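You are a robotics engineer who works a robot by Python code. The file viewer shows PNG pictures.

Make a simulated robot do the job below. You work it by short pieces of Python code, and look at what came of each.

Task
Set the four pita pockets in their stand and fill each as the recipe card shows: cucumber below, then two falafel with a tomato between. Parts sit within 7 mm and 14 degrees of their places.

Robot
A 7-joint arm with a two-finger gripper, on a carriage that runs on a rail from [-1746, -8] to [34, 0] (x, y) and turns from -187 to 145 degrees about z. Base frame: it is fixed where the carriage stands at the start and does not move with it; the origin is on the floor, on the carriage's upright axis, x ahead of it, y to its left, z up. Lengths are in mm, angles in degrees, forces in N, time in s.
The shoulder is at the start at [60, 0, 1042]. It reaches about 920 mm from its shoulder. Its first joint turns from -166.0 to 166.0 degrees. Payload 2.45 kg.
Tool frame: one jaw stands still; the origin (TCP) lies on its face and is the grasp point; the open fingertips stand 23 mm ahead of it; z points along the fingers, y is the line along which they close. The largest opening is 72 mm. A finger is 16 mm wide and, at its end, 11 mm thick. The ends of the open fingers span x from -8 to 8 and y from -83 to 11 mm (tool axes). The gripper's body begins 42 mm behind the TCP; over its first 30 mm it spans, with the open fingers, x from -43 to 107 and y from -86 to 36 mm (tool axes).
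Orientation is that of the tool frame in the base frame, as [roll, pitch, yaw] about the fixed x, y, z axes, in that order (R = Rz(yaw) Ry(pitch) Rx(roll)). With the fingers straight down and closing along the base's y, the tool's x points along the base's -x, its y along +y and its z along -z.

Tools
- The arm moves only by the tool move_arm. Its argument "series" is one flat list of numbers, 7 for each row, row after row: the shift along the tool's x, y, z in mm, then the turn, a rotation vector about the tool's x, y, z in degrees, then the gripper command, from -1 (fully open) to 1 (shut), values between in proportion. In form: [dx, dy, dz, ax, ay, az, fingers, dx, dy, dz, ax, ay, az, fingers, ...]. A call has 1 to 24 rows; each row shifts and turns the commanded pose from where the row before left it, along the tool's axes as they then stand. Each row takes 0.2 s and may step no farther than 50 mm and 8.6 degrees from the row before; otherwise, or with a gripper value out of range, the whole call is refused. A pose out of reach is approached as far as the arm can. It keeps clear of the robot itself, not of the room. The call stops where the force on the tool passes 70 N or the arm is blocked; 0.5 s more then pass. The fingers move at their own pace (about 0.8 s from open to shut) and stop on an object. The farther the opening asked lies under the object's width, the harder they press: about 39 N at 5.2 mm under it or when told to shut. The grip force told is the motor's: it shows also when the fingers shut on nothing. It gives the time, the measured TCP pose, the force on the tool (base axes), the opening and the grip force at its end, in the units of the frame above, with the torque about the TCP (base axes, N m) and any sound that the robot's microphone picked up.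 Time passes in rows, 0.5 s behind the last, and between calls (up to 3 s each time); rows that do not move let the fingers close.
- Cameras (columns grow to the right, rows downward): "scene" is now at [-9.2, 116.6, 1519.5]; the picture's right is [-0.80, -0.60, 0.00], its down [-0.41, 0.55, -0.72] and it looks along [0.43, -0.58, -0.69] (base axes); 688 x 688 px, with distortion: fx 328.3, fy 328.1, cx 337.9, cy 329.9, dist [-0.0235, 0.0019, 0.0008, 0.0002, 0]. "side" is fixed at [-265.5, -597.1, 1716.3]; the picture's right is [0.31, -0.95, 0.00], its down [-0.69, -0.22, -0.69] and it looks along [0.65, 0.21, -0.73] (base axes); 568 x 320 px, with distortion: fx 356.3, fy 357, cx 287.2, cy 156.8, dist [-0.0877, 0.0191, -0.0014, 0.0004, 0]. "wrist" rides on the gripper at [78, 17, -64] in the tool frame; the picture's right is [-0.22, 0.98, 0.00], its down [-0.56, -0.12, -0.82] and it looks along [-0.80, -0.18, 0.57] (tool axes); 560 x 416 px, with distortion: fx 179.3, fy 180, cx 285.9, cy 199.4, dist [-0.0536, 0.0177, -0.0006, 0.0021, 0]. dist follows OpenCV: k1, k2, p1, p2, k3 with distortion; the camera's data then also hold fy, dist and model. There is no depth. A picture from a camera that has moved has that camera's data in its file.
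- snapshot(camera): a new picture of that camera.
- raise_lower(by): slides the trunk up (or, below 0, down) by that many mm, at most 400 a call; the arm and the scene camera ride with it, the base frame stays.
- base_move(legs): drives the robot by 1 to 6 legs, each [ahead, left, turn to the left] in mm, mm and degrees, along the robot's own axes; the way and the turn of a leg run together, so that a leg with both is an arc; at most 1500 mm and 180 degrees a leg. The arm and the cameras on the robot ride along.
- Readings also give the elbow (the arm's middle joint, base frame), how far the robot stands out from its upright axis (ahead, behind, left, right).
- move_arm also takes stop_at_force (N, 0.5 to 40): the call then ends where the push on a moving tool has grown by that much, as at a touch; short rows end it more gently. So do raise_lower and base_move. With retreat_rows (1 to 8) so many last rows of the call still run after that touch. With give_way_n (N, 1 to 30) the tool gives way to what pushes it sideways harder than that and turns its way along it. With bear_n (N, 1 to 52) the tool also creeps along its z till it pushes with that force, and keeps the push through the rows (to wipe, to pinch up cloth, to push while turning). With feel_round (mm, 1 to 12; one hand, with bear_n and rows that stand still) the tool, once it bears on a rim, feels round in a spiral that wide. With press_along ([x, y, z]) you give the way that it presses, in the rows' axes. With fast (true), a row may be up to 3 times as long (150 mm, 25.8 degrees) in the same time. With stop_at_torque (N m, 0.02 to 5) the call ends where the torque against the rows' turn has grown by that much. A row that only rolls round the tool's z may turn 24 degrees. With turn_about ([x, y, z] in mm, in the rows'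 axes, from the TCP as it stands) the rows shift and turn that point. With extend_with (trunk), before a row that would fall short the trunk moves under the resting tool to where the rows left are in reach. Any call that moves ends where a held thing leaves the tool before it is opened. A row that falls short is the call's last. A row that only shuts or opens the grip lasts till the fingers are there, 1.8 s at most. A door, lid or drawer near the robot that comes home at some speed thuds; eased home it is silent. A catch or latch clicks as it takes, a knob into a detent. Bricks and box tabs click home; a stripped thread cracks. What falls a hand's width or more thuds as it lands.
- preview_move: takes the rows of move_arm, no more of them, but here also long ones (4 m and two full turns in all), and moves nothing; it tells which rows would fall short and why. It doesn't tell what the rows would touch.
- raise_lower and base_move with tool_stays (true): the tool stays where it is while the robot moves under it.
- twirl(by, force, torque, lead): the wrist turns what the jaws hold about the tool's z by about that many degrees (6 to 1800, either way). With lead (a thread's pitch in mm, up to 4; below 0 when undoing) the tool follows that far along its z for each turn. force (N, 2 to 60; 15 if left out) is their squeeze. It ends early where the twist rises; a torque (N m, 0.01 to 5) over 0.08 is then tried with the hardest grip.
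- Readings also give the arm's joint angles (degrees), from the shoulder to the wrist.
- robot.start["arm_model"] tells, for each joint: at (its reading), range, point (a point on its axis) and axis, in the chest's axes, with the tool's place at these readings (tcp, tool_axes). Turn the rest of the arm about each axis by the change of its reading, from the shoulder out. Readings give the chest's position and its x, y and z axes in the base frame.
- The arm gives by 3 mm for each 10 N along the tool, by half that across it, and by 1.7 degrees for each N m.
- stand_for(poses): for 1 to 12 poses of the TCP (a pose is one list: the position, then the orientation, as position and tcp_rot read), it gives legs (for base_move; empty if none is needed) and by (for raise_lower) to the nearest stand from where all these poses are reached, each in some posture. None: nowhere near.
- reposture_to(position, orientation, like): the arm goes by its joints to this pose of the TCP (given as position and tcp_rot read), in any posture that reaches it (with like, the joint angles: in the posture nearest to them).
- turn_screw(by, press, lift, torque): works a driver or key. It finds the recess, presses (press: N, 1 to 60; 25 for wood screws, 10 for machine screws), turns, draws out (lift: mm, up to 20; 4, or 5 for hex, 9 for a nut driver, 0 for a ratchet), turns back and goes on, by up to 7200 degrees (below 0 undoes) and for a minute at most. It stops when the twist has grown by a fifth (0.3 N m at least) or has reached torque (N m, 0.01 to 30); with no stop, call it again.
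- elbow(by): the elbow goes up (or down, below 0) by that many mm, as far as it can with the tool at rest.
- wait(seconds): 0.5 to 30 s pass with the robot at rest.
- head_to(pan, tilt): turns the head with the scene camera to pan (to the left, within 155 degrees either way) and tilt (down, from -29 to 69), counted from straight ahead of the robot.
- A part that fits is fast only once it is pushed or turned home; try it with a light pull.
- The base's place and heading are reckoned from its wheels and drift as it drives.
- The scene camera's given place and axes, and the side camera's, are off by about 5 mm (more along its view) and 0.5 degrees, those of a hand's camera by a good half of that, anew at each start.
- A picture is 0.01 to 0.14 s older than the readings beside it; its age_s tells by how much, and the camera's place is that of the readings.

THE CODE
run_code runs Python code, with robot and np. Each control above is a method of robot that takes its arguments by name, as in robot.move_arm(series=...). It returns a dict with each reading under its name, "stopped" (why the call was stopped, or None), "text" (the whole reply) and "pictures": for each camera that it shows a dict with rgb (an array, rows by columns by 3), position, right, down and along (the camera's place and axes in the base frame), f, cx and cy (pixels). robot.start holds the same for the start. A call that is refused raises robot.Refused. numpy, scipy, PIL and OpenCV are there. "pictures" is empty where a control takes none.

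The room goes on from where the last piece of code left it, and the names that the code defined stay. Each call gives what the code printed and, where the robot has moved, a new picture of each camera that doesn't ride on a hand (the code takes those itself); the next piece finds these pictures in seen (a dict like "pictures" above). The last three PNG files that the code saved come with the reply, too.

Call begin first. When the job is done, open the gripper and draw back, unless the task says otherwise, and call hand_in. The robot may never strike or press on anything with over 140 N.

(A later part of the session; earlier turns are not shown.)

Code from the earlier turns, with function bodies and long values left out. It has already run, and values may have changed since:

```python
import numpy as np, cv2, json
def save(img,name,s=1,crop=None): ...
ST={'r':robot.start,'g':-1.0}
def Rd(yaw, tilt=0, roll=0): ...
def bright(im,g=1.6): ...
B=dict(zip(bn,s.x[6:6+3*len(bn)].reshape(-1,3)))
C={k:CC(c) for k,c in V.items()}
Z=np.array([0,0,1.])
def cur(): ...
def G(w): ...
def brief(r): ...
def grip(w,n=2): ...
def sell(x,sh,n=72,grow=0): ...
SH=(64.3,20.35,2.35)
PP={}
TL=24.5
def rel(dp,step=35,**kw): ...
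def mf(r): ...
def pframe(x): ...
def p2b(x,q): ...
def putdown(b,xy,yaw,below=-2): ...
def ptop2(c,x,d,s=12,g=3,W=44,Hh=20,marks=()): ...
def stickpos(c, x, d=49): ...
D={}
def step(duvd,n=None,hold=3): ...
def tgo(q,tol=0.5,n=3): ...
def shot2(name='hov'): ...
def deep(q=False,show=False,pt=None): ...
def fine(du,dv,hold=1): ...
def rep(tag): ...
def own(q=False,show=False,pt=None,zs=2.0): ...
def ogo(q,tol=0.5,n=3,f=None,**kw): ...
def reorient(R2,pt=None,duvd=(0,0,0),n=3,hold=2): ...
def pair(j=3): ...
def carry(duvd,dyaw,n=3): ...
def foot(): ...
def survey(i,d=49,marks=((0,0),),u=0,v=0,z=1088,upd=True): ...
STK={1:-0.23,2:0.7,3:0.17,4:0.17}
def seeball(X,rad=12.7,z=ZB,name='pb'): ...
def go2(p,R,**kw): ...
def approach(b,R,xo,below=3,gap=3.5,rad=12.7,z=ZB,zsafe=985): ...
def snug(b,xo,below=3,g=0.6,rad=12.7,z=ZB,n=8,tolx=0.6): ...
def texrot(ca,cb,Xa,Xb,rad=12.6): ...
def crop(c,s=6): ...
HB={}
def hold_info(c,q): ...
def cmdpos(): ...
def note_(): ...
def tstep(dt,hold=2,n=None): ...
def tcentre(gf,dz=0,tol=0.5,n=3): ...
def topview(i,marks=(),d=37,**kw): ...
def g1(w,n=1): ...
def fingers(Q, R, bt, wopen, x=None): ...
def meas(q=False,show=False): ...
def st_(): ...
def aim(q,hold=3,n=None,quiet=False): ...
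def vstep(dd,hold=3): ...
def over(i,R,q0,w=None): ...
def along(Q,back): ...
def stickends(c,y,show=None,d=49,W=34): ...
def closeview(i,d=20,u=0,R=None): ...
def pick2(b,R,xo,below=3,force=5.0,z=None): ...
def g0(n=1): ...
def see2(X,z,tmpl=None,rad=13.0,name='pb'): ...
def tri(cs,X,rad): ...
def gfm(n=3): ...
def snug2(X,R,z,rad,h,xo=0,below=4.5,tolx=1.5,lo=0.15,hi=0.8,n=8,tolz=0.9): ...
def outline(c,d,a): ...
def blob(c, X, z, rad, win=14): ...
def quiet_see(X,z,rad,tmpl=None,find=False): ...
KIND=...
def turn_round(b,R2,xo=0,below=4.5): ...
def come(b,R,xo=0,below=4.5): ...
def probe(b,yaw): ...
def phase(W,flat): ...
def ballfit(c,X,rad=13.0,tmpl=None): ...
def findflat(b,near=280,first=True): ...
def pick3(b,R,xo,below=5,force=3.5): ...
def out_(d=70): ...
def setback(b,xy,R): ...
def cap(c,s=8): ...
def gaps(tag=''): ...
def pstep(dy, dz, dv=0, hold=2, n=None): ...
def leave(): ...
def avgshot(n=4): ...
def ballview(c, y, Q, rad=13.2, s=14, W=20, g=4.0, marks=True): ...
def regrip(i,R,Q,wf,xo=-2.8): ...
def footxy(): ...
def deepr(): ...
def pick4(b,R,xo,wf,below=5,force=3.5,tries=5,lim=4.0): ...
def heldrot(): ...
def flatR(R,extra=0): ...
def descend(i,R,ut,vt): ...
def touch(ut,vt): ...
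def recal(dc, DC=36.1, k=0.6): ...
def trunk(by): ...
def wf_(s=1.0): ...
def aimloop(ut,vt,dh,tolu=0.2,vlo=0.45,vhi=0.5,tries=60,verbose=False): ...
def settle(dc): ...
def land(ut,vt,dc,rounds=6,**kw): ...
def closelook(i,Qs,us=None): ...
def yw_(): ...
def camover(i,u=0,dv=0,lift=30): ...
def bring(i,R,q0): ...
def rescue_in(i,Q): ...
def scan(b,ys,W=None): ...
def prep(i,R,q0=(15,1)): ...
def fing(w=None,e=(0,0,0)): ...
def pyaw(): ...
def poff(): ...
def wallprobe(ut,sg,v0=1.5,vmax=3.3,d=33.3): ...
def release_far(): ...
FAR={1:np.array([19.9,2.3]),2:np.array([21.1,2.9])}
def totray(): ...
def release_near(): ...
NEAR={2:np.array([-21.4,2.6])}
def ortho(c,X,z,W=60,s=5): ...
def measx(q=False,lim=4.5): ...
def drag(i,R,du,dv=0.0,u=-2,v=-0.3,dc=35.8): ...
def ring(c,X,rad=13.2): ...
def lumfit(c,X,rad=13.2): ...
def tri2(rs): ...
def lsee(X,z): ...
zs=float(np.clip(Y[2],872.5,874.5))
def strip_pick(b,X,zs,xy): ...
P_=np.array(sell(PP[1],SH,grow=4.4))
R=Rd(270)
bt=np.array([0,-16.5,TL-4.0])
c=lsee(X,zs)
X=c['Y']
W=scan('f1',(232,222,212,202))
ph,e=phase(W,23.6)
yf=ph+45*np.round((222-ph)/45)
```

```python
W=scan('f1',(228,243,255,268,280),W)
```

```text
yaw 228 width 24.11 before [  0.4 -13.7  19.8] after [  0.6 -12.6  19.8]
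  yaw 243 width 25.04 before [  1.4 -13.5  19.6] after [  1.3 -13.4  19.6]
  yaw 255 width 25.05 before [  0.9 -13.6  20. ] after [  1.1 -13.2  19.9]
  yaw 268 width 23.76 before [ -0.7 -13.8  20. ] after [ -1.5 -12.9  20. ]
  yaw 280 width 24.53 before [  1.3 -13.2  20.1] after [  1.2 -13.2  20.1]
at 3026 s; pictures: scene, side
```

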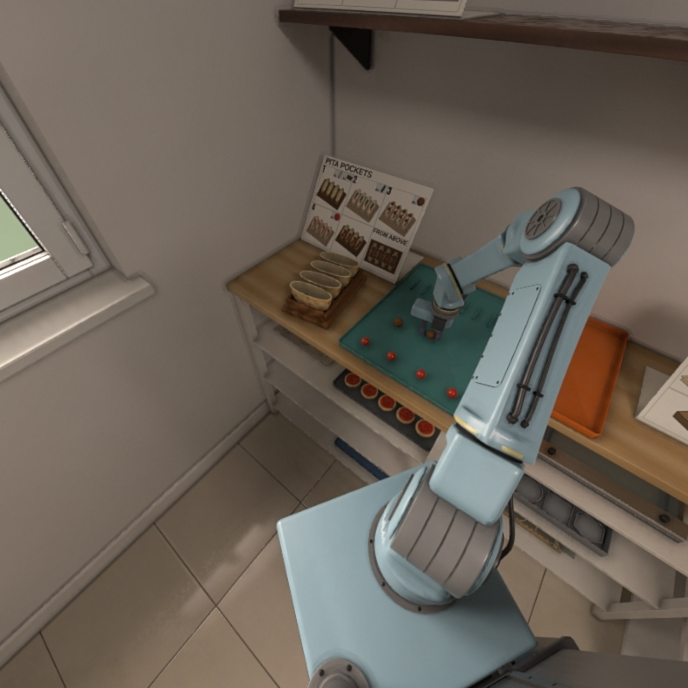

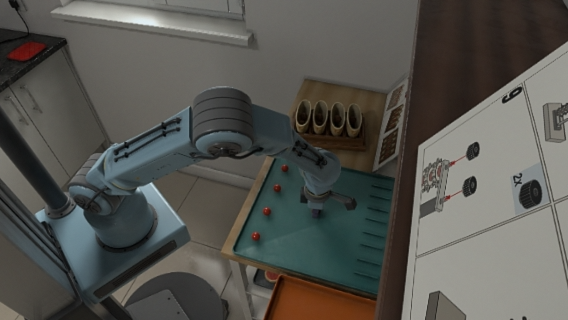

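```python
im=pick4('f1',Rd(247.5,7.5,-5),3.0,25.1,below=4.5,force=3.5,lim=2.5,tries=5);print(HB['rot'],HB['w'])
i=3;R=flatR(Rd(270+PP[i][3],7.5,-5));bring(i,R,(-20,-1));c,y=camover(i,u=-8,dv=-18,lift=26);e=stickends(c,y)[0];print(e);save(ptop2(c,y,36.0,marks=[(*FAR[i],13.2)]),'a.png')
ut=0.5*(e[0]+23.15+STK[i])-21.6;print(ut,ST['r']['trunk travel left (down, up)'])
descend(i,R,ut,-1.9);print(fing(HB['w']+3.3,[0,0,5]))
```

```text
gf 4.7 width 25.26 before [  2.7  -13.54  20.47] [-0.   0.1  0.2] held [  2.29 -13.06  20.46] [-1.4 -0.3 -0.6]
bt [  2.29 -13.3   20.46]
[-1.4 -0.3 -0.6] 25.26
turn in grip (array([ 0.7, -0.2, -0.2]), 0.87) 5.1
fit 0.11 61 [  -6.5  -18.6 -123.4]
[-23.6   8.2  -7.7]
-21.775000000000002 [-566.0, 24.0]
turn in grip (array([ 0.5, -0.2, -0. ]), 0.86) 5.4
  aim [-21.55  -1.4   27.  ] ball [-21.17  -1.03  26.42] F [0.16, 0.07, -0.15] pita [-0.15 -1.15] yaw 0.00 roll [-0.4 -0.2]
  aim [-21.65  -1.9   31.  ] ball [-22.04  -1.56  31.53] F [-0.47, -0.24, 0.0] pita [-0.07 -1.14] yaw -0.16 roll [-0.2 -0. ]
{'fix': (0.8, [-46.6, 8.3, 40.3], 41.0), 'mov': (6.2, [17.8, 13.8, -0.2], 43.6)}
at 3051 s; pictures: scene, side, a.png
```

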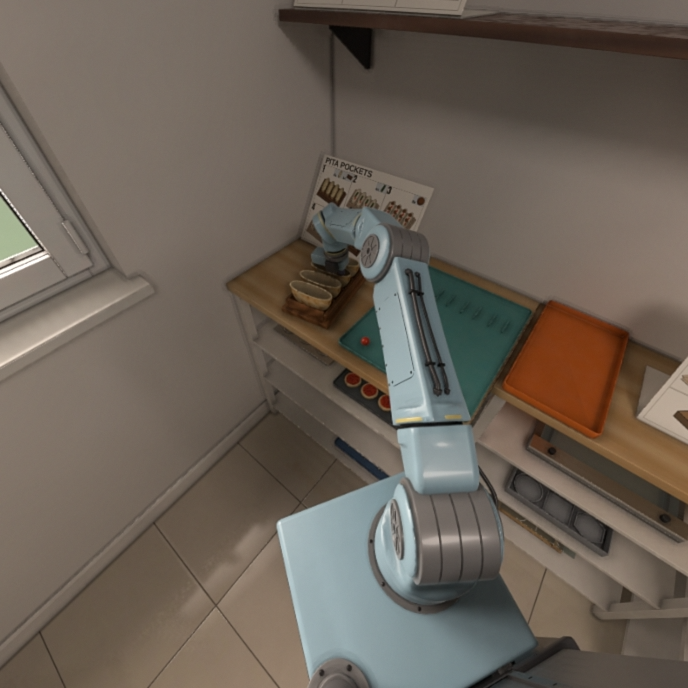

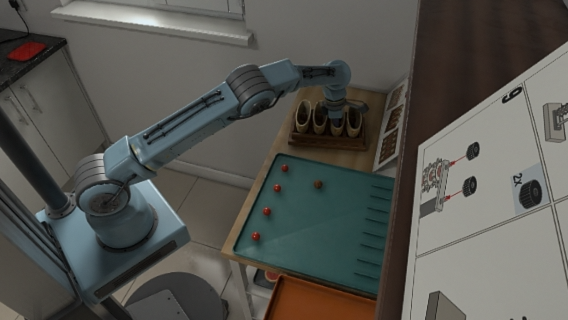

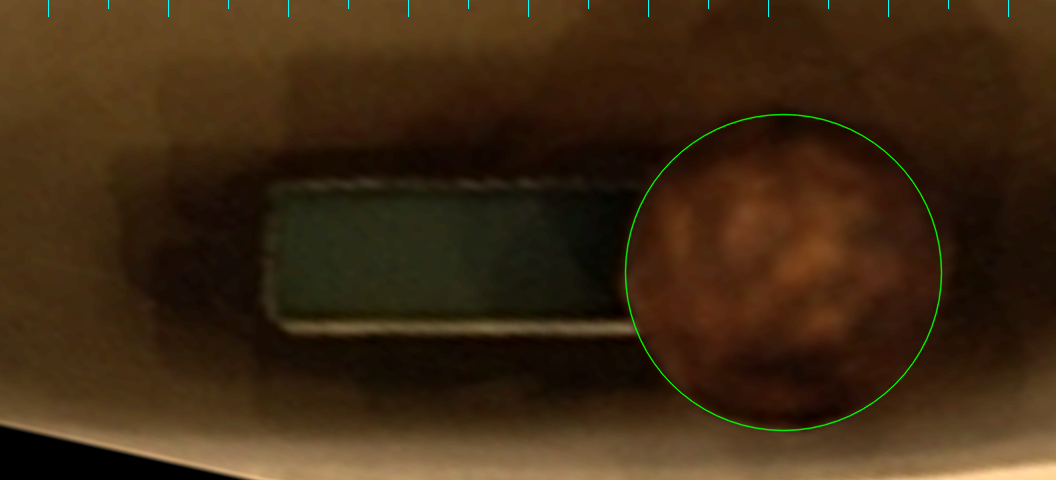

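```python
ut=-21.5
land(ut,-2.5,35.8,tolu=0.15,vlo=0.3,vhi=0.4);wf_(2.0);meas();print(fing(HB['w']+3.3))
```

```text
down after 1 [-21.54  -2.42  35.94] F [0.31, 0.14, 1.01] pita [-0.11 -1.15] yaw -0.12 roll [-0.3 -0.1]
  ball [-21.54  -2.39  35.97] F [0.03, -0.18, 0.87] pita [-0.1  -1.18] yaw -0.12 roll [-0.3 -0.1]
{'fix': (1.8, [-46.1, 7.5, 39.8], 40.5), 'mov': (7.0, [18.3, 12.9, -0.8], 43.0)}
at 3059 s; pictures: scene, side
```

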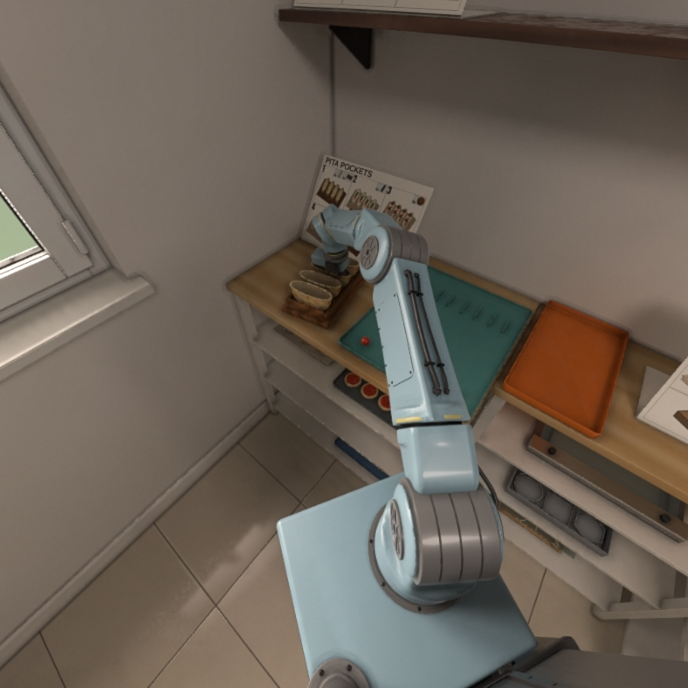

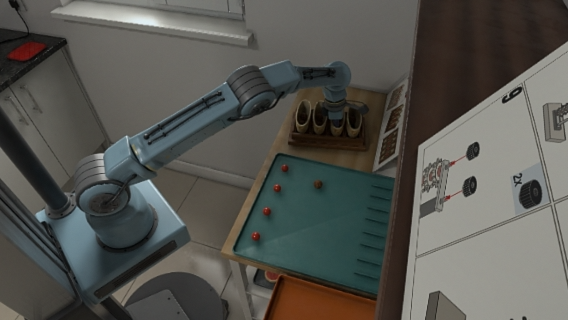

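```python
release_near()
c,y=camover(3,u=-8,dv=-17,lift=24);save(ptop2(c,y,36.0,marks=[(*FAR[3],13.2),(-21.4,-2.4,13.2)]),'a.png');print(ST['r']['trunk travel left (down, up)'])
```

```text
open gap fixed 0.08 moving 3.22  x -0.00 z 0.01 F [-0.04, -0.2, 0.17] pita [-0.02 -1.18] yaw -0.13 roll [-0.2 -0. ]
  away gap fixed 1.13 moving 2.17  x 0.38 z -1.04 F [-0.29, 0.12, -0.08] pita [-0.19 -1.18] yaw -0.70 roll [-0.4 -0.1]
{'fix': (0.8, [-47.4, 7.5, 40.8], 41.5), 'mov': (6.4, [16.9, 13.6, 0.2], 44.0)}
  lift gap fixed 1.48 moving 1.82  x -0.30 z 3.88 F [0, 0, 0] pita [-0.16 -1.16] yaw -0.77 roll [-0.2 -0.1]
  lift gap fixed 1.82 moving 1.48  x -1.42 z 12.10 F [0, 0, 0] pita [-0.17 -1.16] yaw -0.75 roll [-0.2 -0.1]
  up gap fixed 1.91 moving 1.39  x -3.67 z 25.29 F [0, 0, 0] pita [-0.15 -1.15] yaw -0.73 roll [-0.3 -0.1]
  up gap fixed 3.04 moving 0.26  x -5.01 z 46.54 F [0, 0, 0] pita [-0.2 -1.2] yaw -0.72 roll [-0.3 -0.1]
fit 0.11 58 [  -7.4  -16.6 -120.7]
[-577.0, 13.0]
at 3069 s; pictures: scene, side, a.png
```

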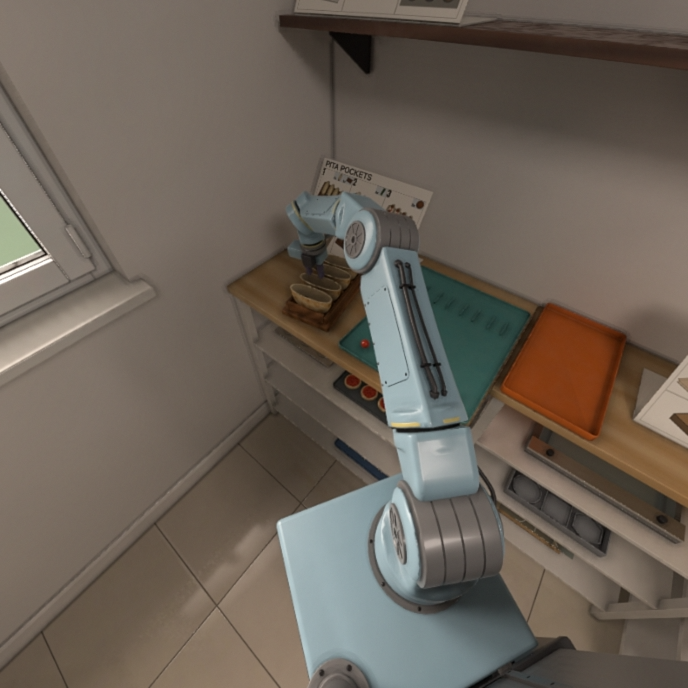

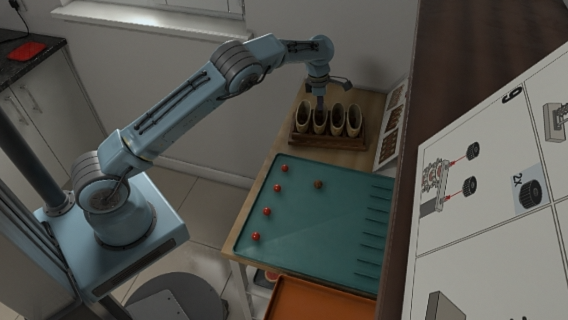

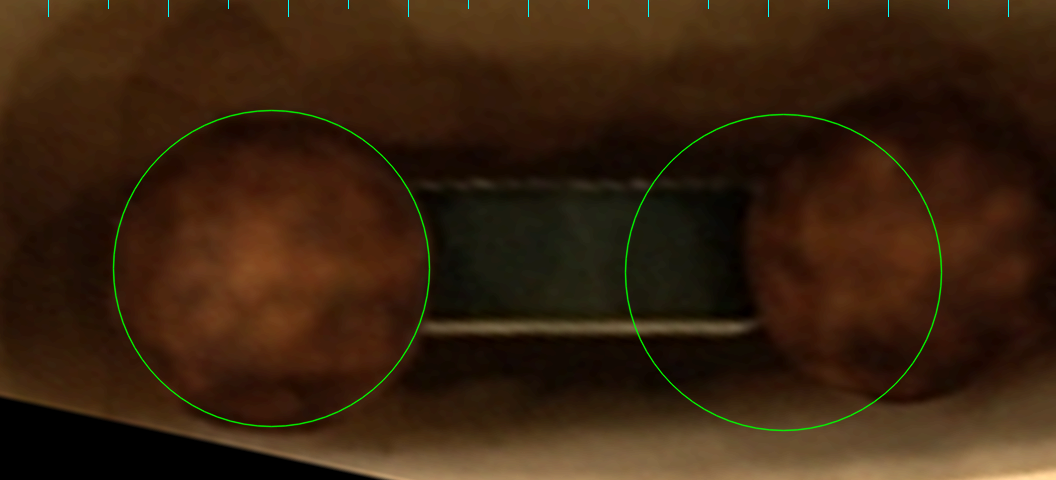

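```python
c,y=camover(3,u=22,dv=-19,lift=24);save(ptop2(c,y,43.3,marks=[(31.0,0,13.2)],W=50),'a.png')
def regrip_near(i,Q,wf,xo):
    R=Rd(270+PP[i][3],7.5,-5);HB['bt']=np.array([xo,-(wf/2+0.63),21.3]);HB['w']=wf;HB['rest']=np.array(Q,float);Q=np.array(Q,float)
    t=p2b(PP[i],Q+[-1,0,-70])-R@HB['bt'];p,R0=cur();go2([p[0],p[1],max(p[2],t[2])],R0);go2([t[0],t[1],max(p[2],t[2])],R,w=wf+5.5);go2(t,R)
    D.update(i=i,j=i+1 if i<4 else 3,x=PP[i].copy(),y=PP[min(i+1,4)].copy());own(pt=HB['bt'],q=True)
    if i<4: D['y']=PP[i+1].copy();D['y'][:3]+=D['x'][:3]-PP[i][:3]
    D['ks']=[];D['Rn']=None;note_()
    for d in (-5,12,22,25): aim([Q[0]-0.8,Q[1],d],quiet=True)
    k=aimloop(Q[0]-0.9,Q[1],Q[2]-10,tolu=0.3,vlo=0.6,vhi=0.6);gaps('above')
    trunk(-5);gaps('in');trunk(-max(1,Q[2]-D['tx'][2]));wf_(0.6);gaps('in')
trunk(-3);regrip_near(3,[-21.3,-2.6,36.0],25.26,2.6)
```

```text
fit 0.12 55 [  22.3  -20.2 -119.8]
  above gap fixed 1.93 moving 3.57  x -1.82 z 11.02 F [0.13, -0.27, 0.27] pita [-0.26 -1.15] yaw -0.80 roll [-0.3 -0.1]
  in gap fixed 1.71 moving 3.79  x -1.21 z 5.88 F [0, 0, 0] pita [-0.32 -1.17] yaw -0.77 roll [-0.3 -0.1]
  in gap fixed 1.10 moving 4.40  x -0.34 z 0.39 F [0.4, 0.09, -0.25] pita [-0.16 -1.18] yaw -0.71 roll [-0.2 -0. ]
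at 3082 s; pictures: scene, side, a.png
```

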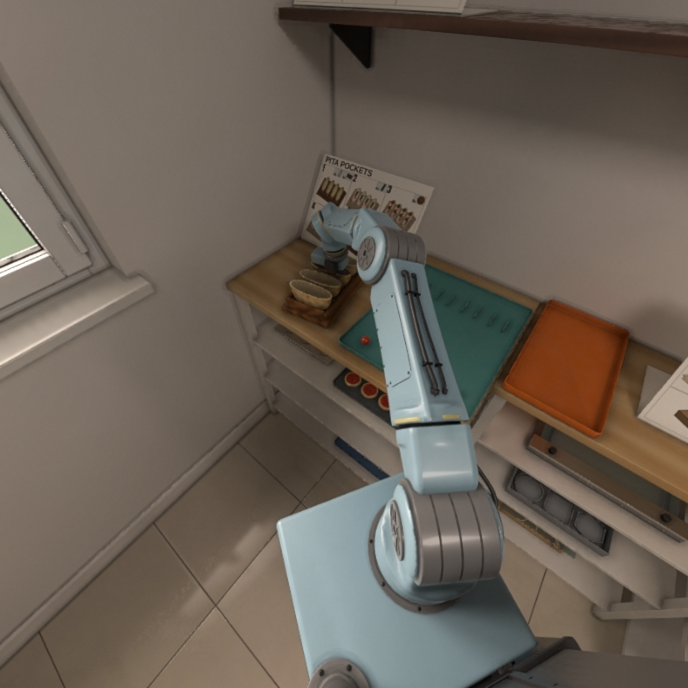

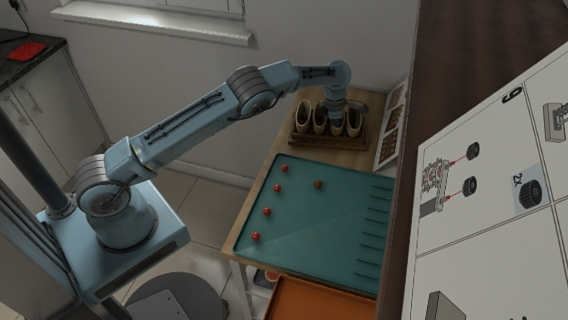

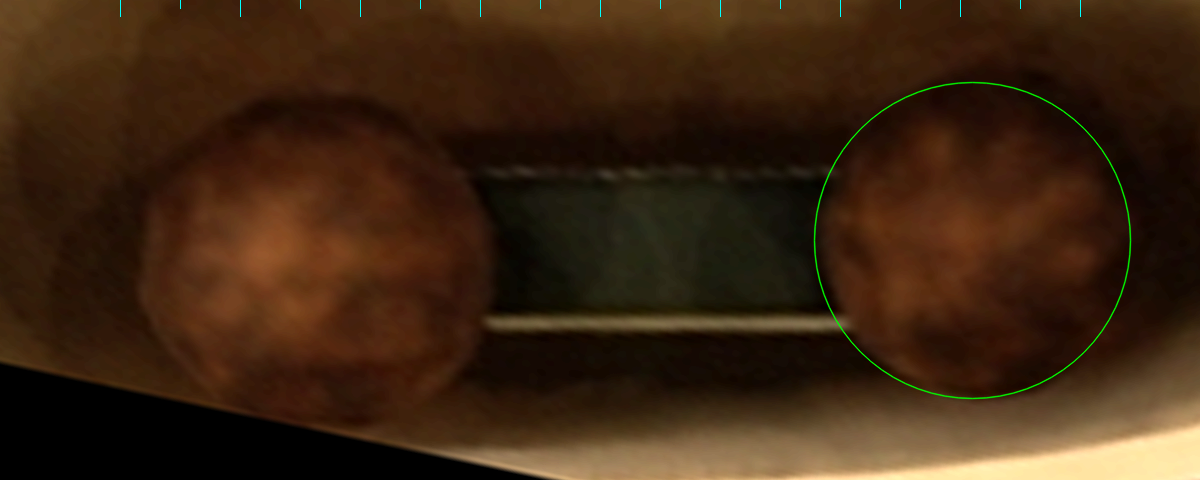

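```python
step([0.6,0,0.3],n=1);gaps('snug')
ST['g']=G(24.2);g0(4);gf=gfm(4);e=gaps('held gf %.1f'%gf);assert gf>2.5
HB['bt']=HB['bt']+[e[0],0,e[2]];HB['b']='f1'
trunk(4);meas();step([1,0,-20],n=4,hold=1);meas();leave();brief(ST['r'])
setback('f1',(310,-500),Rd(275,7.5,-5));trunk(6)
```

```text
snug gap fixed 0.08 moving 5.42  x 0.15 z -0.45 F [-0.13, -0.15, 0.46] pita [-0.23 -1.07] yaw -0.89 roll [-0.3 -0.1]
  held gf 10.2 gap fixed 0.08 moving -1.14  x 0.16 z -0.49 F [-0.03, 0.11, -0.52] pita [-0.27 -1.09] yaw -0.87 roll [-0.3 -0.1]
  ball [-21.51  -2.5   31.87] F [0, 0, 0] pita [-0.11 -1.16] yaw -0.72 roll [-0.2 -0. ]
  ball [-21.79  -2.86  11.28] F [0, 0, 0] pita [-0.24 -1.1 ] yaw -0.80 roll [-0.3 -0.2]
t 3088.7 pos [621.1, -479.2, 990.0] F [0.3, 0.1, -1.0] w 25.1 gf 10.4 J [15, 63, 23, 48, -55, 85, -149] 
   err [2.21 0.66 0.45] [ 0.08 -0.06  0.15]
set down [  3.5 -12.7  19.8] [ 310.5 -500.2  876.3] (array([ 0.7, -0.1,  0.7]), 0.89)
at 3104 s; pictures: scene, side
```

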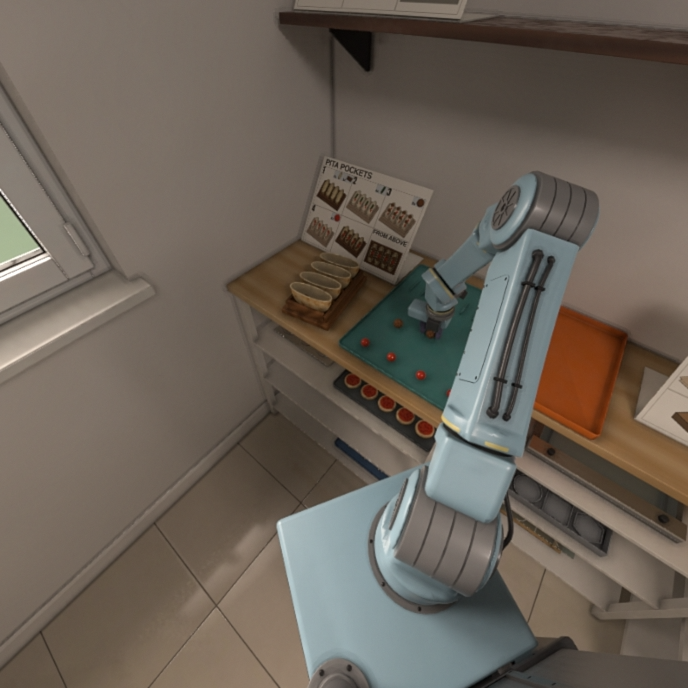

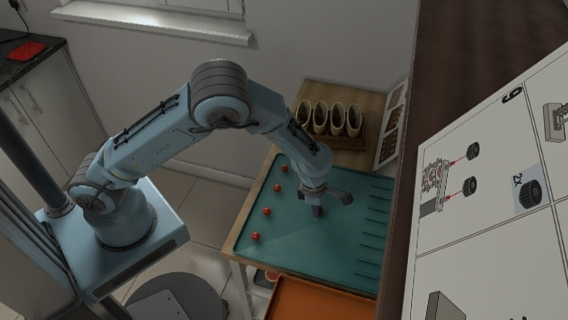

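```python
rel(50*Z,q=True);go2([480,-450,1015],Rd(280,0,15))
def rescue_in(i,Q):
    Q=np.array(Q,float);R=Rd(270+PP[i][3],0,22);HB['bt']=np.array([0,-12.6,TL+4.8])
    over(i,R,Q-75*(pframe(PP[i])[1].T@R[:,2]),w=26.2)
    for bk in (40,22,12,7,4,2,1,0):
        aim(along(Q,bk),quiet=bk>7)
        if D['F'][2]>0.7:break
rescue_in(3,[31.7,0.2,43.0])
```

```text
err [ 1.45 -1.4   0.51] [-0.02  0.11 -0.06]
  aim [29.07  0.2  36.51] ball [28.84 -0.83 36.89] F [0.16, 0.12, -0.33] pita [-0.39 -1.14] yaw -0.96 roll [-0.2 -0.1]
  aim [30.2   0.21 39.29] ball [30.19 -1.16 40.6 ] F [-0.05, 0.06, 0.4] pita [-0.37 -1.16] yaw -0.97 roll [-0.2 -0.1]
  aim [30.95  0.2  41.15] ball [31.14 -0.59 42.53] F [-0.03, 0.35, 0.01] pita [-0.29 -1.11] yaw -1.11 roll [-0.2 -0.1]
  aim [31.32  0.2  42.07] ball [31.17 -0.51 42.47] F [0.01, -0.12, -0.01] pita [-0.26 -1.12] yaw -1.17 roll [-0.2 -0.1]
  aim [31.7  0.2 43. ] ball [31.23 -0.73 43.43] F [-0.36, 0.74, 0.22] pita [-0.25 -1.02] yaw -0.89 roll [-0.1 -0. ]
at 3119 s; pictures: scene, side
```

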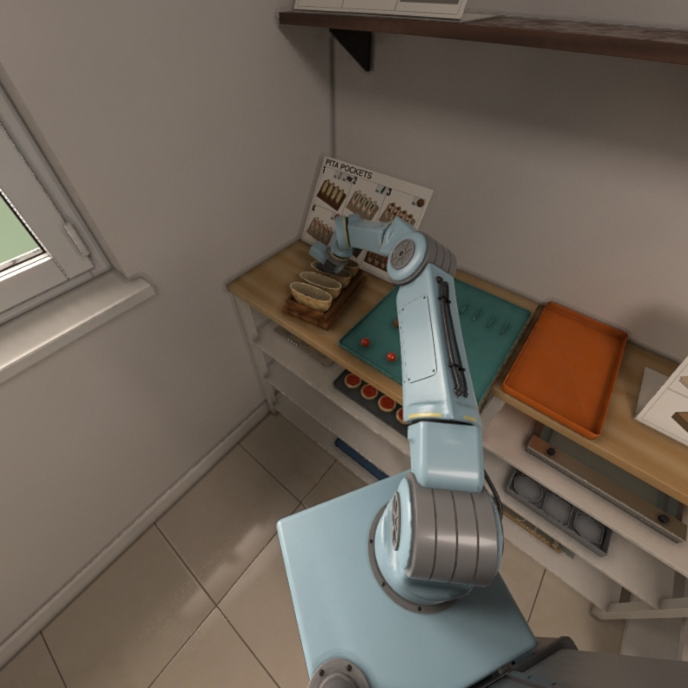

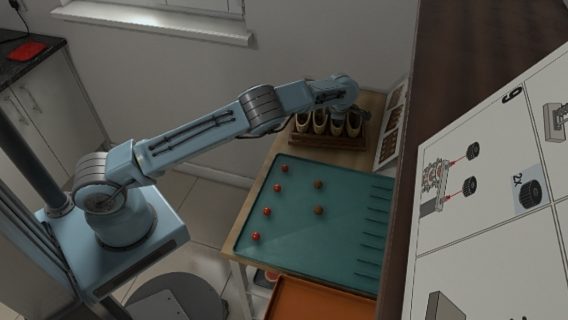

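```python
aim([32.3,0.3,43.5])
grip(21.5,4);meas();assert ST['r']['width']>22.5
pstep(0,-4);meas();print(ST['r']['width'],ST['r']['grasp_force'])
pstep(0,-20,hold=1);meas();pstep(0,-22,hold=1);meas();leave();brief(ST['r']);assert ST['r']['width']>22.5
c,y=camover(3,u=3,dv=-18,lift=34);e=stickends(c,y)[0];print('stick',e,stickpos(c,y));save(ptop2(c,y,49,marks=[(e[2],0)]),'a.png')
putdown('f6',(230,-490),280,below=-5)
```

```text
aim [32.3  0.3 43.5] ball [31.64 -0.4  43.55] F [-0.01, 0.1, -0.12] pita [ 0.12 -1.02] yaw -0.77 roll [-0.2 -0. ]
t 3121.5 pos [661.1, -475.4, 923.9] F [0.3, 0.1, -0.5] w 24.5 gf 22.2 J [25, 70, 38, 54, -39, 56, -146] 
  ball [32.34 -0.28 43.33] F [0.35, 0.1, 0.14] pita [-0.36 -1.02] yaw -0.85 roll [-0.2 -0. ]
  ball [31.2  -0.94 39.88] F [0.09, -0.18, -0.11] pita [-0.48 -1.09] yaw -0.72 roll [-0.2 -0. ]
24.5 21.0
  ball [23.24 -0.65 20.08] F [0, 0, 0] pita [-0.58 -1.01] yaw -0.77 roll [-0.2 -0.1]
  ball [14.76 -0.12  0.76] F [0, 0, 0] pita [-0.46 -1.08] yaw -0.76 roll [-0.1 -0. ]
t 3127.0 pos [630.6, -481.4, 1001.4] F [0.3, 0.1, -0.5] w 24.5 gf 21.1 J [30, 62, 40, 59, -38, 61, -148] 
fit 0.12 30 [   3.2  -18.1 -100.9]
stick [-34.   0. -17.] [-0.4  4.9 63.2  9.8]
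   err [-0.77 -1.54  1.15] [ 0.08 -0.05 -0.  ]
t 3137.5 pos [218.1, -491.6, 901.7] F [0.3, -1.6, -0.3] w 24.5 gf 21.5 J [61, 46, 26, 111, -47, 36, -149] STOP stopped in row 12: the force on the tool changed by as much as was asked; the commanded pose now lies on the row's line, as far along as the tool got
t 3138.9 pos [218.0, -491.6, 901.7] F [0.9, -0.3, 1.4] w 32.1 gf 0.1 J [61, 46, 26, 111, -47, 36, -149] 
f6 [ 231.26 -489.82  875.4 ] 13.307861262683314 72
at 3141 s; pictures: scene, side, a.png
```

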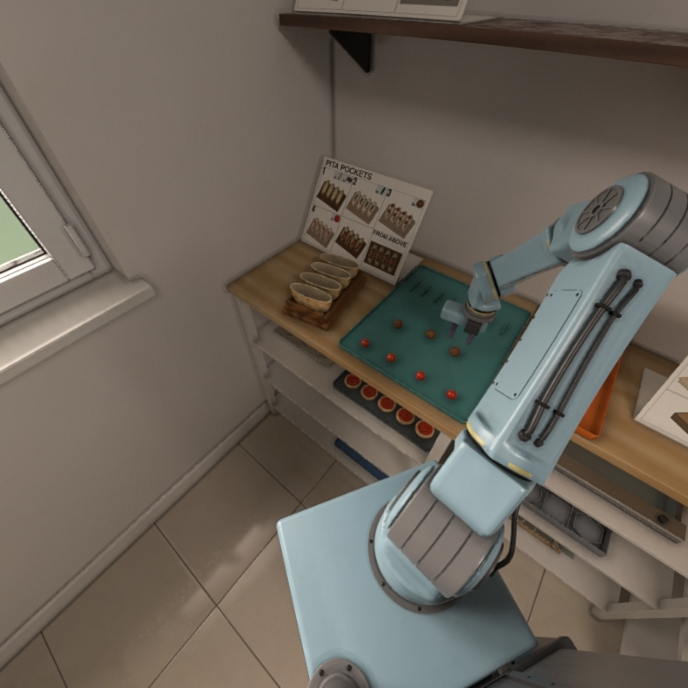

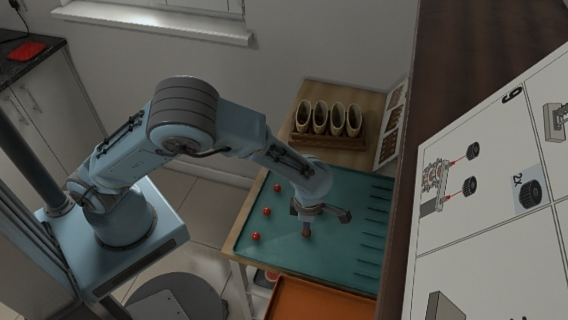

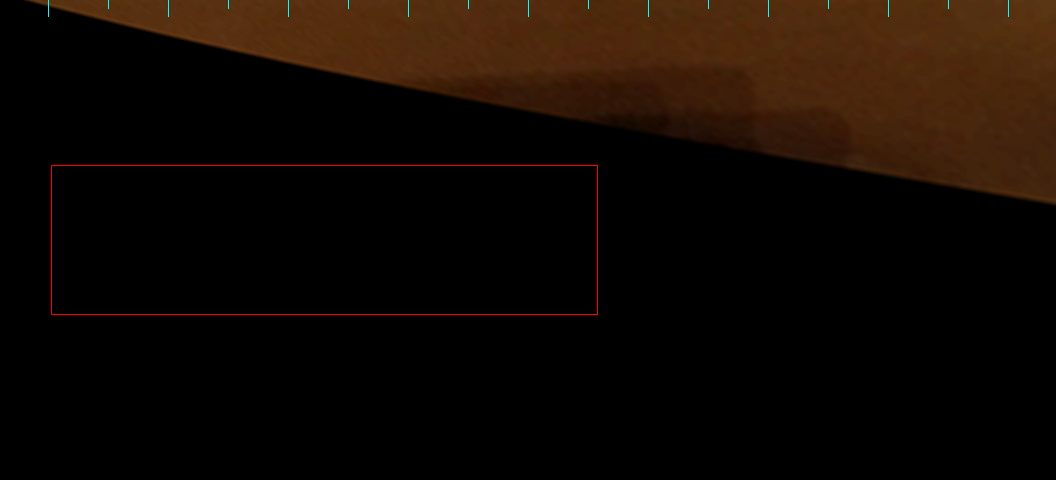

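```python
R=Rd(281,7.5,0);go2([420,-440,1015],R)
def check(ii=(1,2,3,4),R=None,s=8,u=0,dv=-19,lift=22):
    if R is not None: p,R0=cur();go2([p[0],p[1],max(p[2],1005)],R0);go2([min(p[0],600),max(p[1],-470),max(p[2],1005)],R)
    ims=[]
    for i_ in ii:
        c,y=camover(i_,u=u,dv=dv,lift=lift);C['K%d'%i_]=c;c['y']=y
        mk=[(*Q[i_],13.2) for Q in (FAR,NEAR) if i_ in Q]+[(*TOM[i_],11.55) for _ in (0,) if i_ in TOM]
        if not mk: print('stick',stickends(c,y)[0],stickpos(c,y))
        ims.append(ptop2(c,y,36.2 if mk else 49,s=s,marks=mk or [(0,0)],W=46,Hh=19))
    return np.vstack(ims)
TOM={};FAR.pop(3);save(check(R=R),'a.png')
```

```text
err [-1.   -0.3   1.74] [-0.13  0.07  0.09]
fit 0.13 58 [  -0.1  -18.5 -119.5]
fit 0.13 58 [   1.3  -20.4 -117.5]
fit 0.12 57 [   0.4  -19.3 -116.7]
stick [-25.9  20.7  -2.6] [-2.5 -0.2 46.2 14. ]
fit 0.14 58 [   0.5  -19.8 -116.7]
at 3153 s; pictures: scene, side, a.png
```

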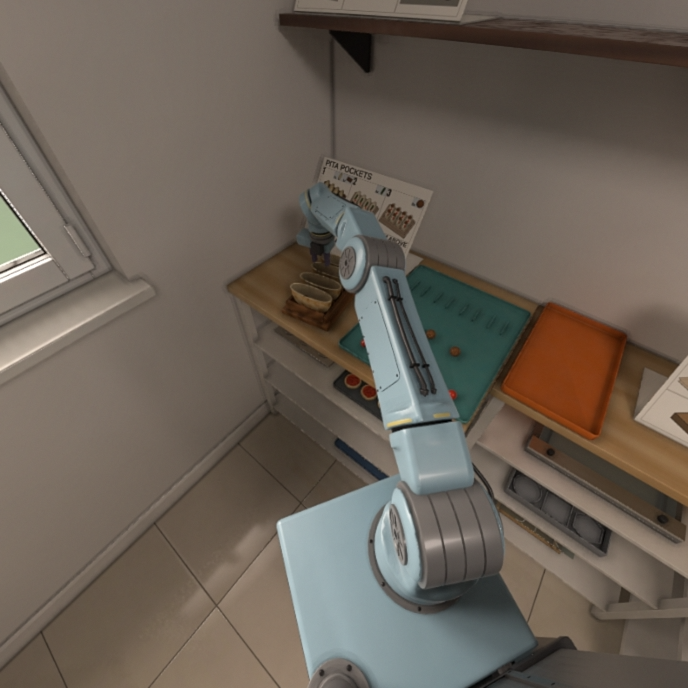

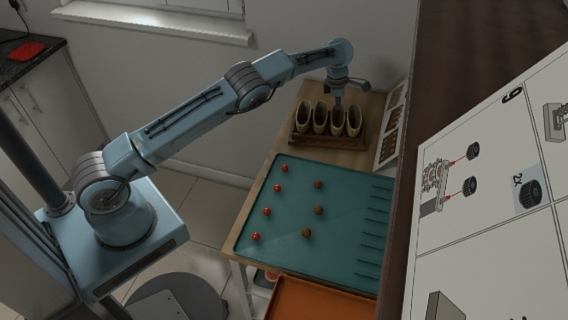

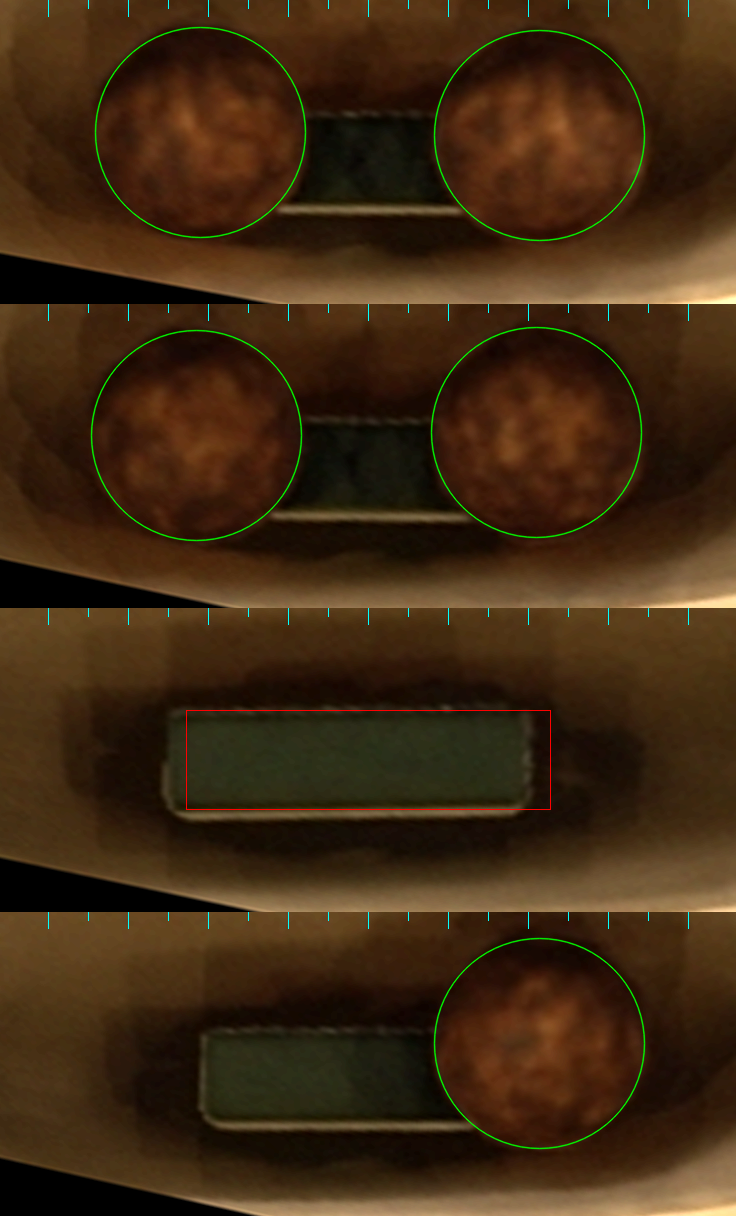

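```python
STK[3]=-2.6;totray()
ph,e,W=findflat('t1',near=215);print(ph,e,W)
```

```text
yaw 185 width 21.77 before [  0.1 -12.1  20.3] after [ -0.1 -11.1  20.3]
  yaw 200 width 20.57 before [ -0.5 -12.2  19.6] after [ -0.7 -10.7  19.6]
  yaw 215 width 21.70 before [  0.  -12.1  19.9] after [ -0.3 -11.3  19.9]
  yaw 200.5 width 20.54 before [ -1.3 -12.1  19.9] after [ -2.  -10.8  19.9]
t1 flats at 20.5 0.22 -> 20.75 0.19
20.75 0.18908494782796043 {185: np.float64(21.766666666666666), 200: np.float64(20.566666666666666), 215: np.float64(21.696666666666665), np.float64(200.51): np.float64(20.54)}
at 3187 s; pictures: scene, side
```

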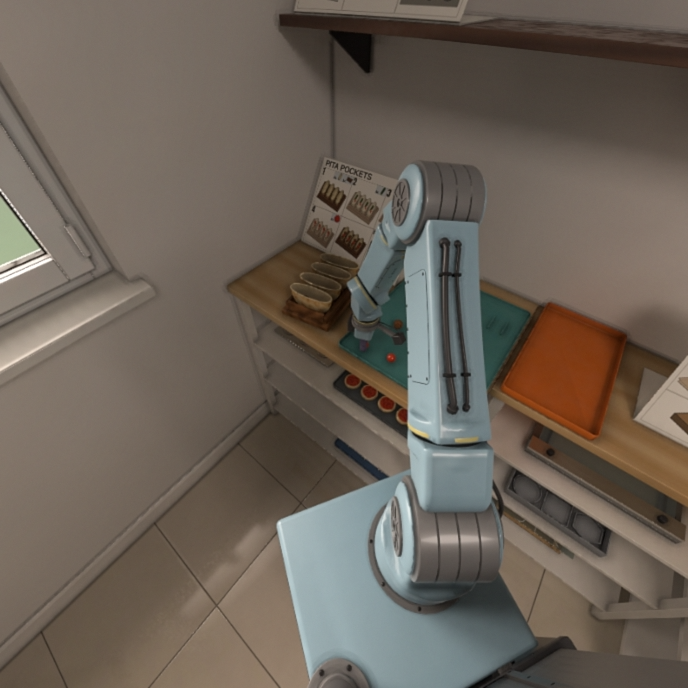

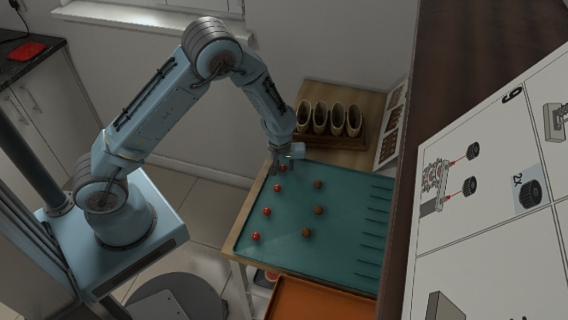

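```python
def tprobe(b,R,xo,below,wg,keep=False,f=6.0):
    K=KIND['t'];turn_round(b,R,xo,below);c0=snug2(B[b],R,K['z'],K['rad'],wg/2+0.55,xo=xo,below=below,tolx=0.7,lo=0.0,hi=0.7,n=12,tolz=0.4)
    ask=wg-f/7.5;ST['g']=G(ask);g0(4);gf=gfm(4);c2=quiet_see(c0['Y'],K['z'],K['rad']);w=ask+gf/7.5
    print('  below %.1f gf %.1f width %.2f'%(TL-c2['q'][2],gf,w),'before',c0['q'].round(2),'held',c2['q'].round(2),'F',mf(ST['r']))
    if not keep: ST['g']=G(K['wo']);g0(3)
    B[b]=c2['Y'];return w,gf,c2
Rt=Rd(178.25,7.5,0)
for bl,wg in ((-2,21.9),(-4,20.8),(-5.5,19.5),(-7,17.6)):
    w,gf,c2=tprobe('t1',Rt,-3,bl,wg)
save(crop(c2),'a.png')
```

```text
below -2.1 gf 4.0 width 21.63 before [ -2.83 -12.09  26.7 ] held [ -3.52 -10.93  26.61] F [0.34, -0.21, -0.01]
  below -3.8 gf 2.2 width 20.29 before [ -2.67 -11.8   28.32] held [ -3.06 -10.35  28.33] F [0.08, 0.01, -0.21]
  below -5.6 gf 0.5 width 18.77 before [ -2.56 -10.73  30.11] held [-2.6  -9.28 30.11] F [-0.4, -0.31, 0.44]
  below -7.1 gf 0.2 width 16.82 before [ -3.3  -10.04  31.55] held [-3.23 -8.43 31.57] F [0.33, -0.21, 0.84]
at 3219 s; pictures: scene, side, a.png
```

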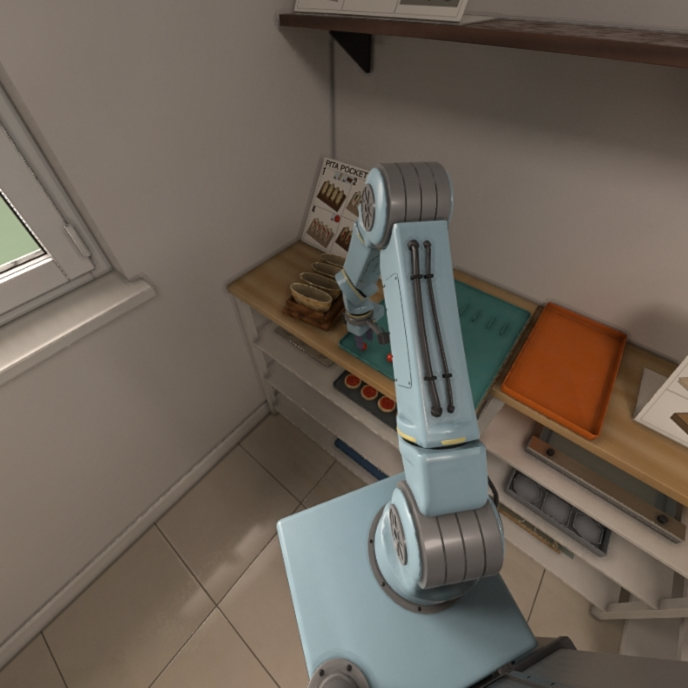

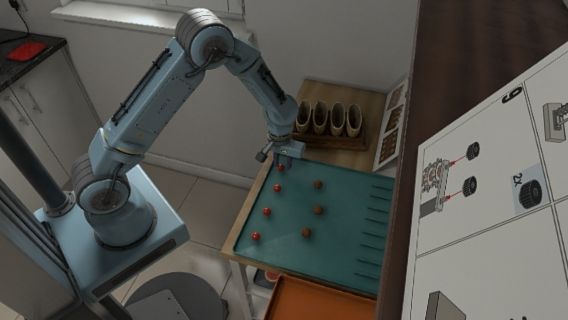

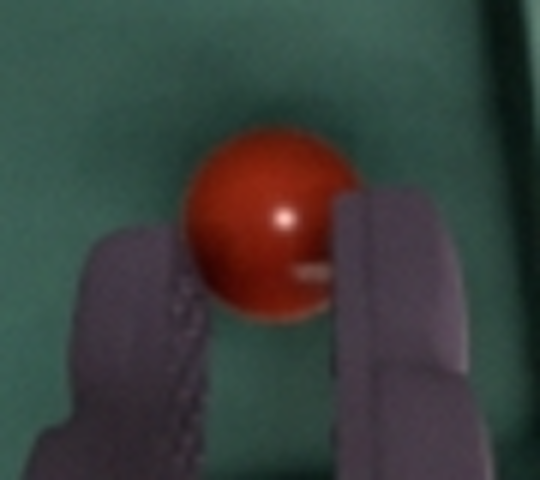

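```python
def tgrip(b,R,xo,below,wg,f=4.0,tries=5):
    for k in range(tries):
        w,gf,c=tprobe(b,R,xo,below,wg,keep=True,f=f)
        if f*0.55<gf<f*1.7:return w,gf,c
        wg=w if gf>1 else wg-0.8;ST['g']=G(30);g0(3)
    raise Exception('no grip')
def droptest(b,R,xo,below,wg,h=9,f=4.0,op=3.3):
    K=KIND['t'];w,gf,c=tgrip(b,R,xo,below,wg,f);Y0=c['Y'];p0=c['tcp'][0]
    trunk(h);g=gfm(3);c1=quiet_see(Y0+[0,0,h],K['z']+h,K['rad']);print('  lifted gf %.1f'%g,c1['q'].round(2))
    ST['g']=G(w+op);g0(4);c2=quiet_see(Y0,K['z'],K['rad'],find=True);e=c2['Y']-c1['Y'];Rh=Rd(np.degrees(np.arctan2(R[1,0],R[0,0])));print('  DROP moved (tool x,y)',(Rh.T@e)[:2].round(2))
    ST['g']=G(30);g0(3);trunk(-h);B[b]=c2['Y'];return w,c1,c2
print(ST['r']['trunk travel left (down, up)']);rel(12*Z,q=True);trunk(-12)
w,c1,c2=droptest('t1',Rt,-3,-5.5,18.5);save(np.hstack([crop(c1),crop(c2)]),'a.png')
```

```text
[-573.0, 17.0]
  below -5.5 gf 4.1 width 18.51 before [-2.56 -9.91 30.02] held [-2.64 -9.44 30.01] F [-0.07, 0.11, -0.22]
  lifted gf 4.2 [-2.58 -9.47 30.02]
  DROP moved (tool x,y) [-0.12  0.19]
at 3230 s; pictures: scene, side, a.png
```

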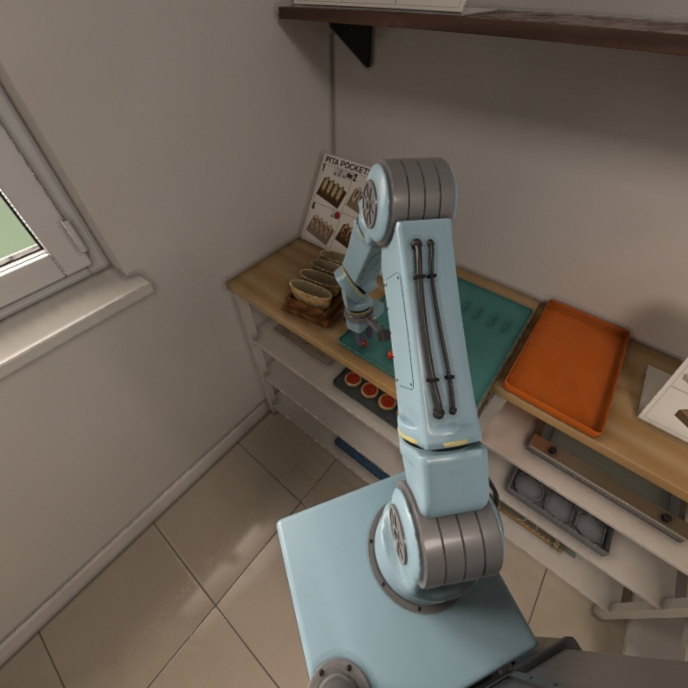

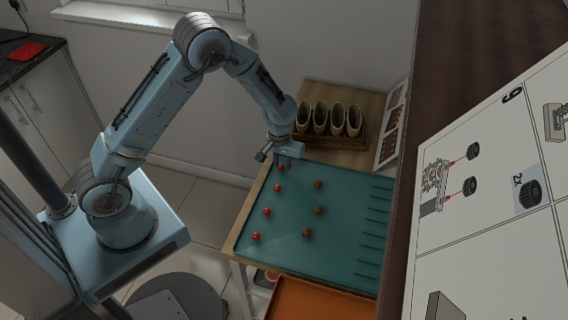

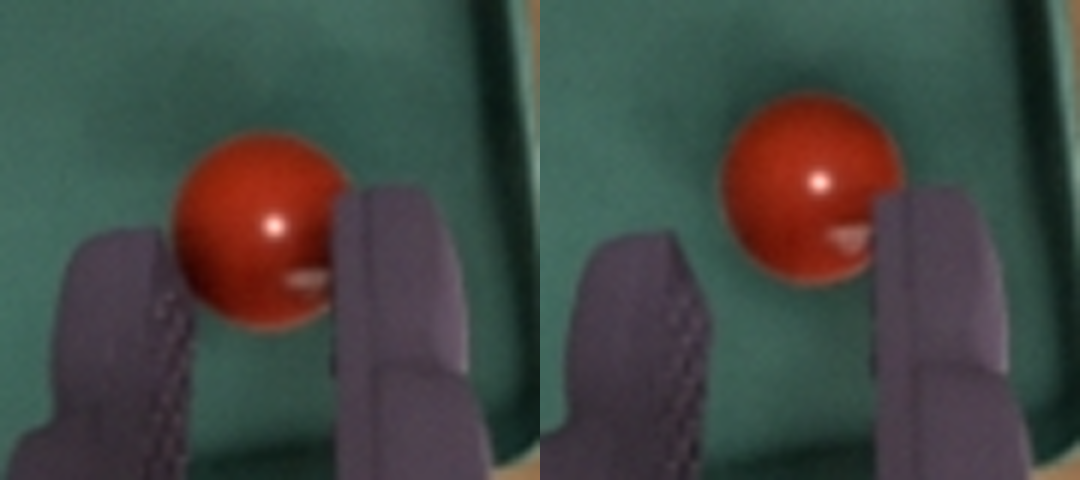

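```python
for bl,wg,h in ((-5.5,18.5,9),(-7,16.3,7.5),(-7,None,7.5)):
    try: w,c1,c2=droptest('t1',Rt,-3,bl,wg or w,h=h)
    except Exception as e: print('failed',repr(e));break
save(np.hstack([crop(c1),crop(c2)]),'a.png')
```

```text
below -5.5 gf 2.0 width 18.24 before [-2.54 -9.97 29.95] held [-2.51 -8.97 29.95] F [0.14, 0.47, 0.62]
  below -5.9 gf 0.6 width 17.78 before [-3.32 -9.71 30.33] held [-3.12 -9.13 30.36] F [-0.02, 0.61, 0.72]
  below -5.2 gf 13.6 width 18.72 before [-2.84 -9.46 29.84] held [-3.82 -9.77 29.72] F [0.16, 0.02, -0.16]
  below -5.7 gf 2.0 width 18.45 before [ -3.02 -10.15  30.21] held [-3.07 -9.26 30.16] F [0.02, 0.52, -0.08]
  below -5.3 gf 2.1 width 18.19 before [ -3.48 -10.08  29.85] held [-3.58 -9.54 29.84] F [-0.5, 0.43, -0.16]
failed Exception('no grip')
at 3263 s; pictures: scene, side, a.png
```

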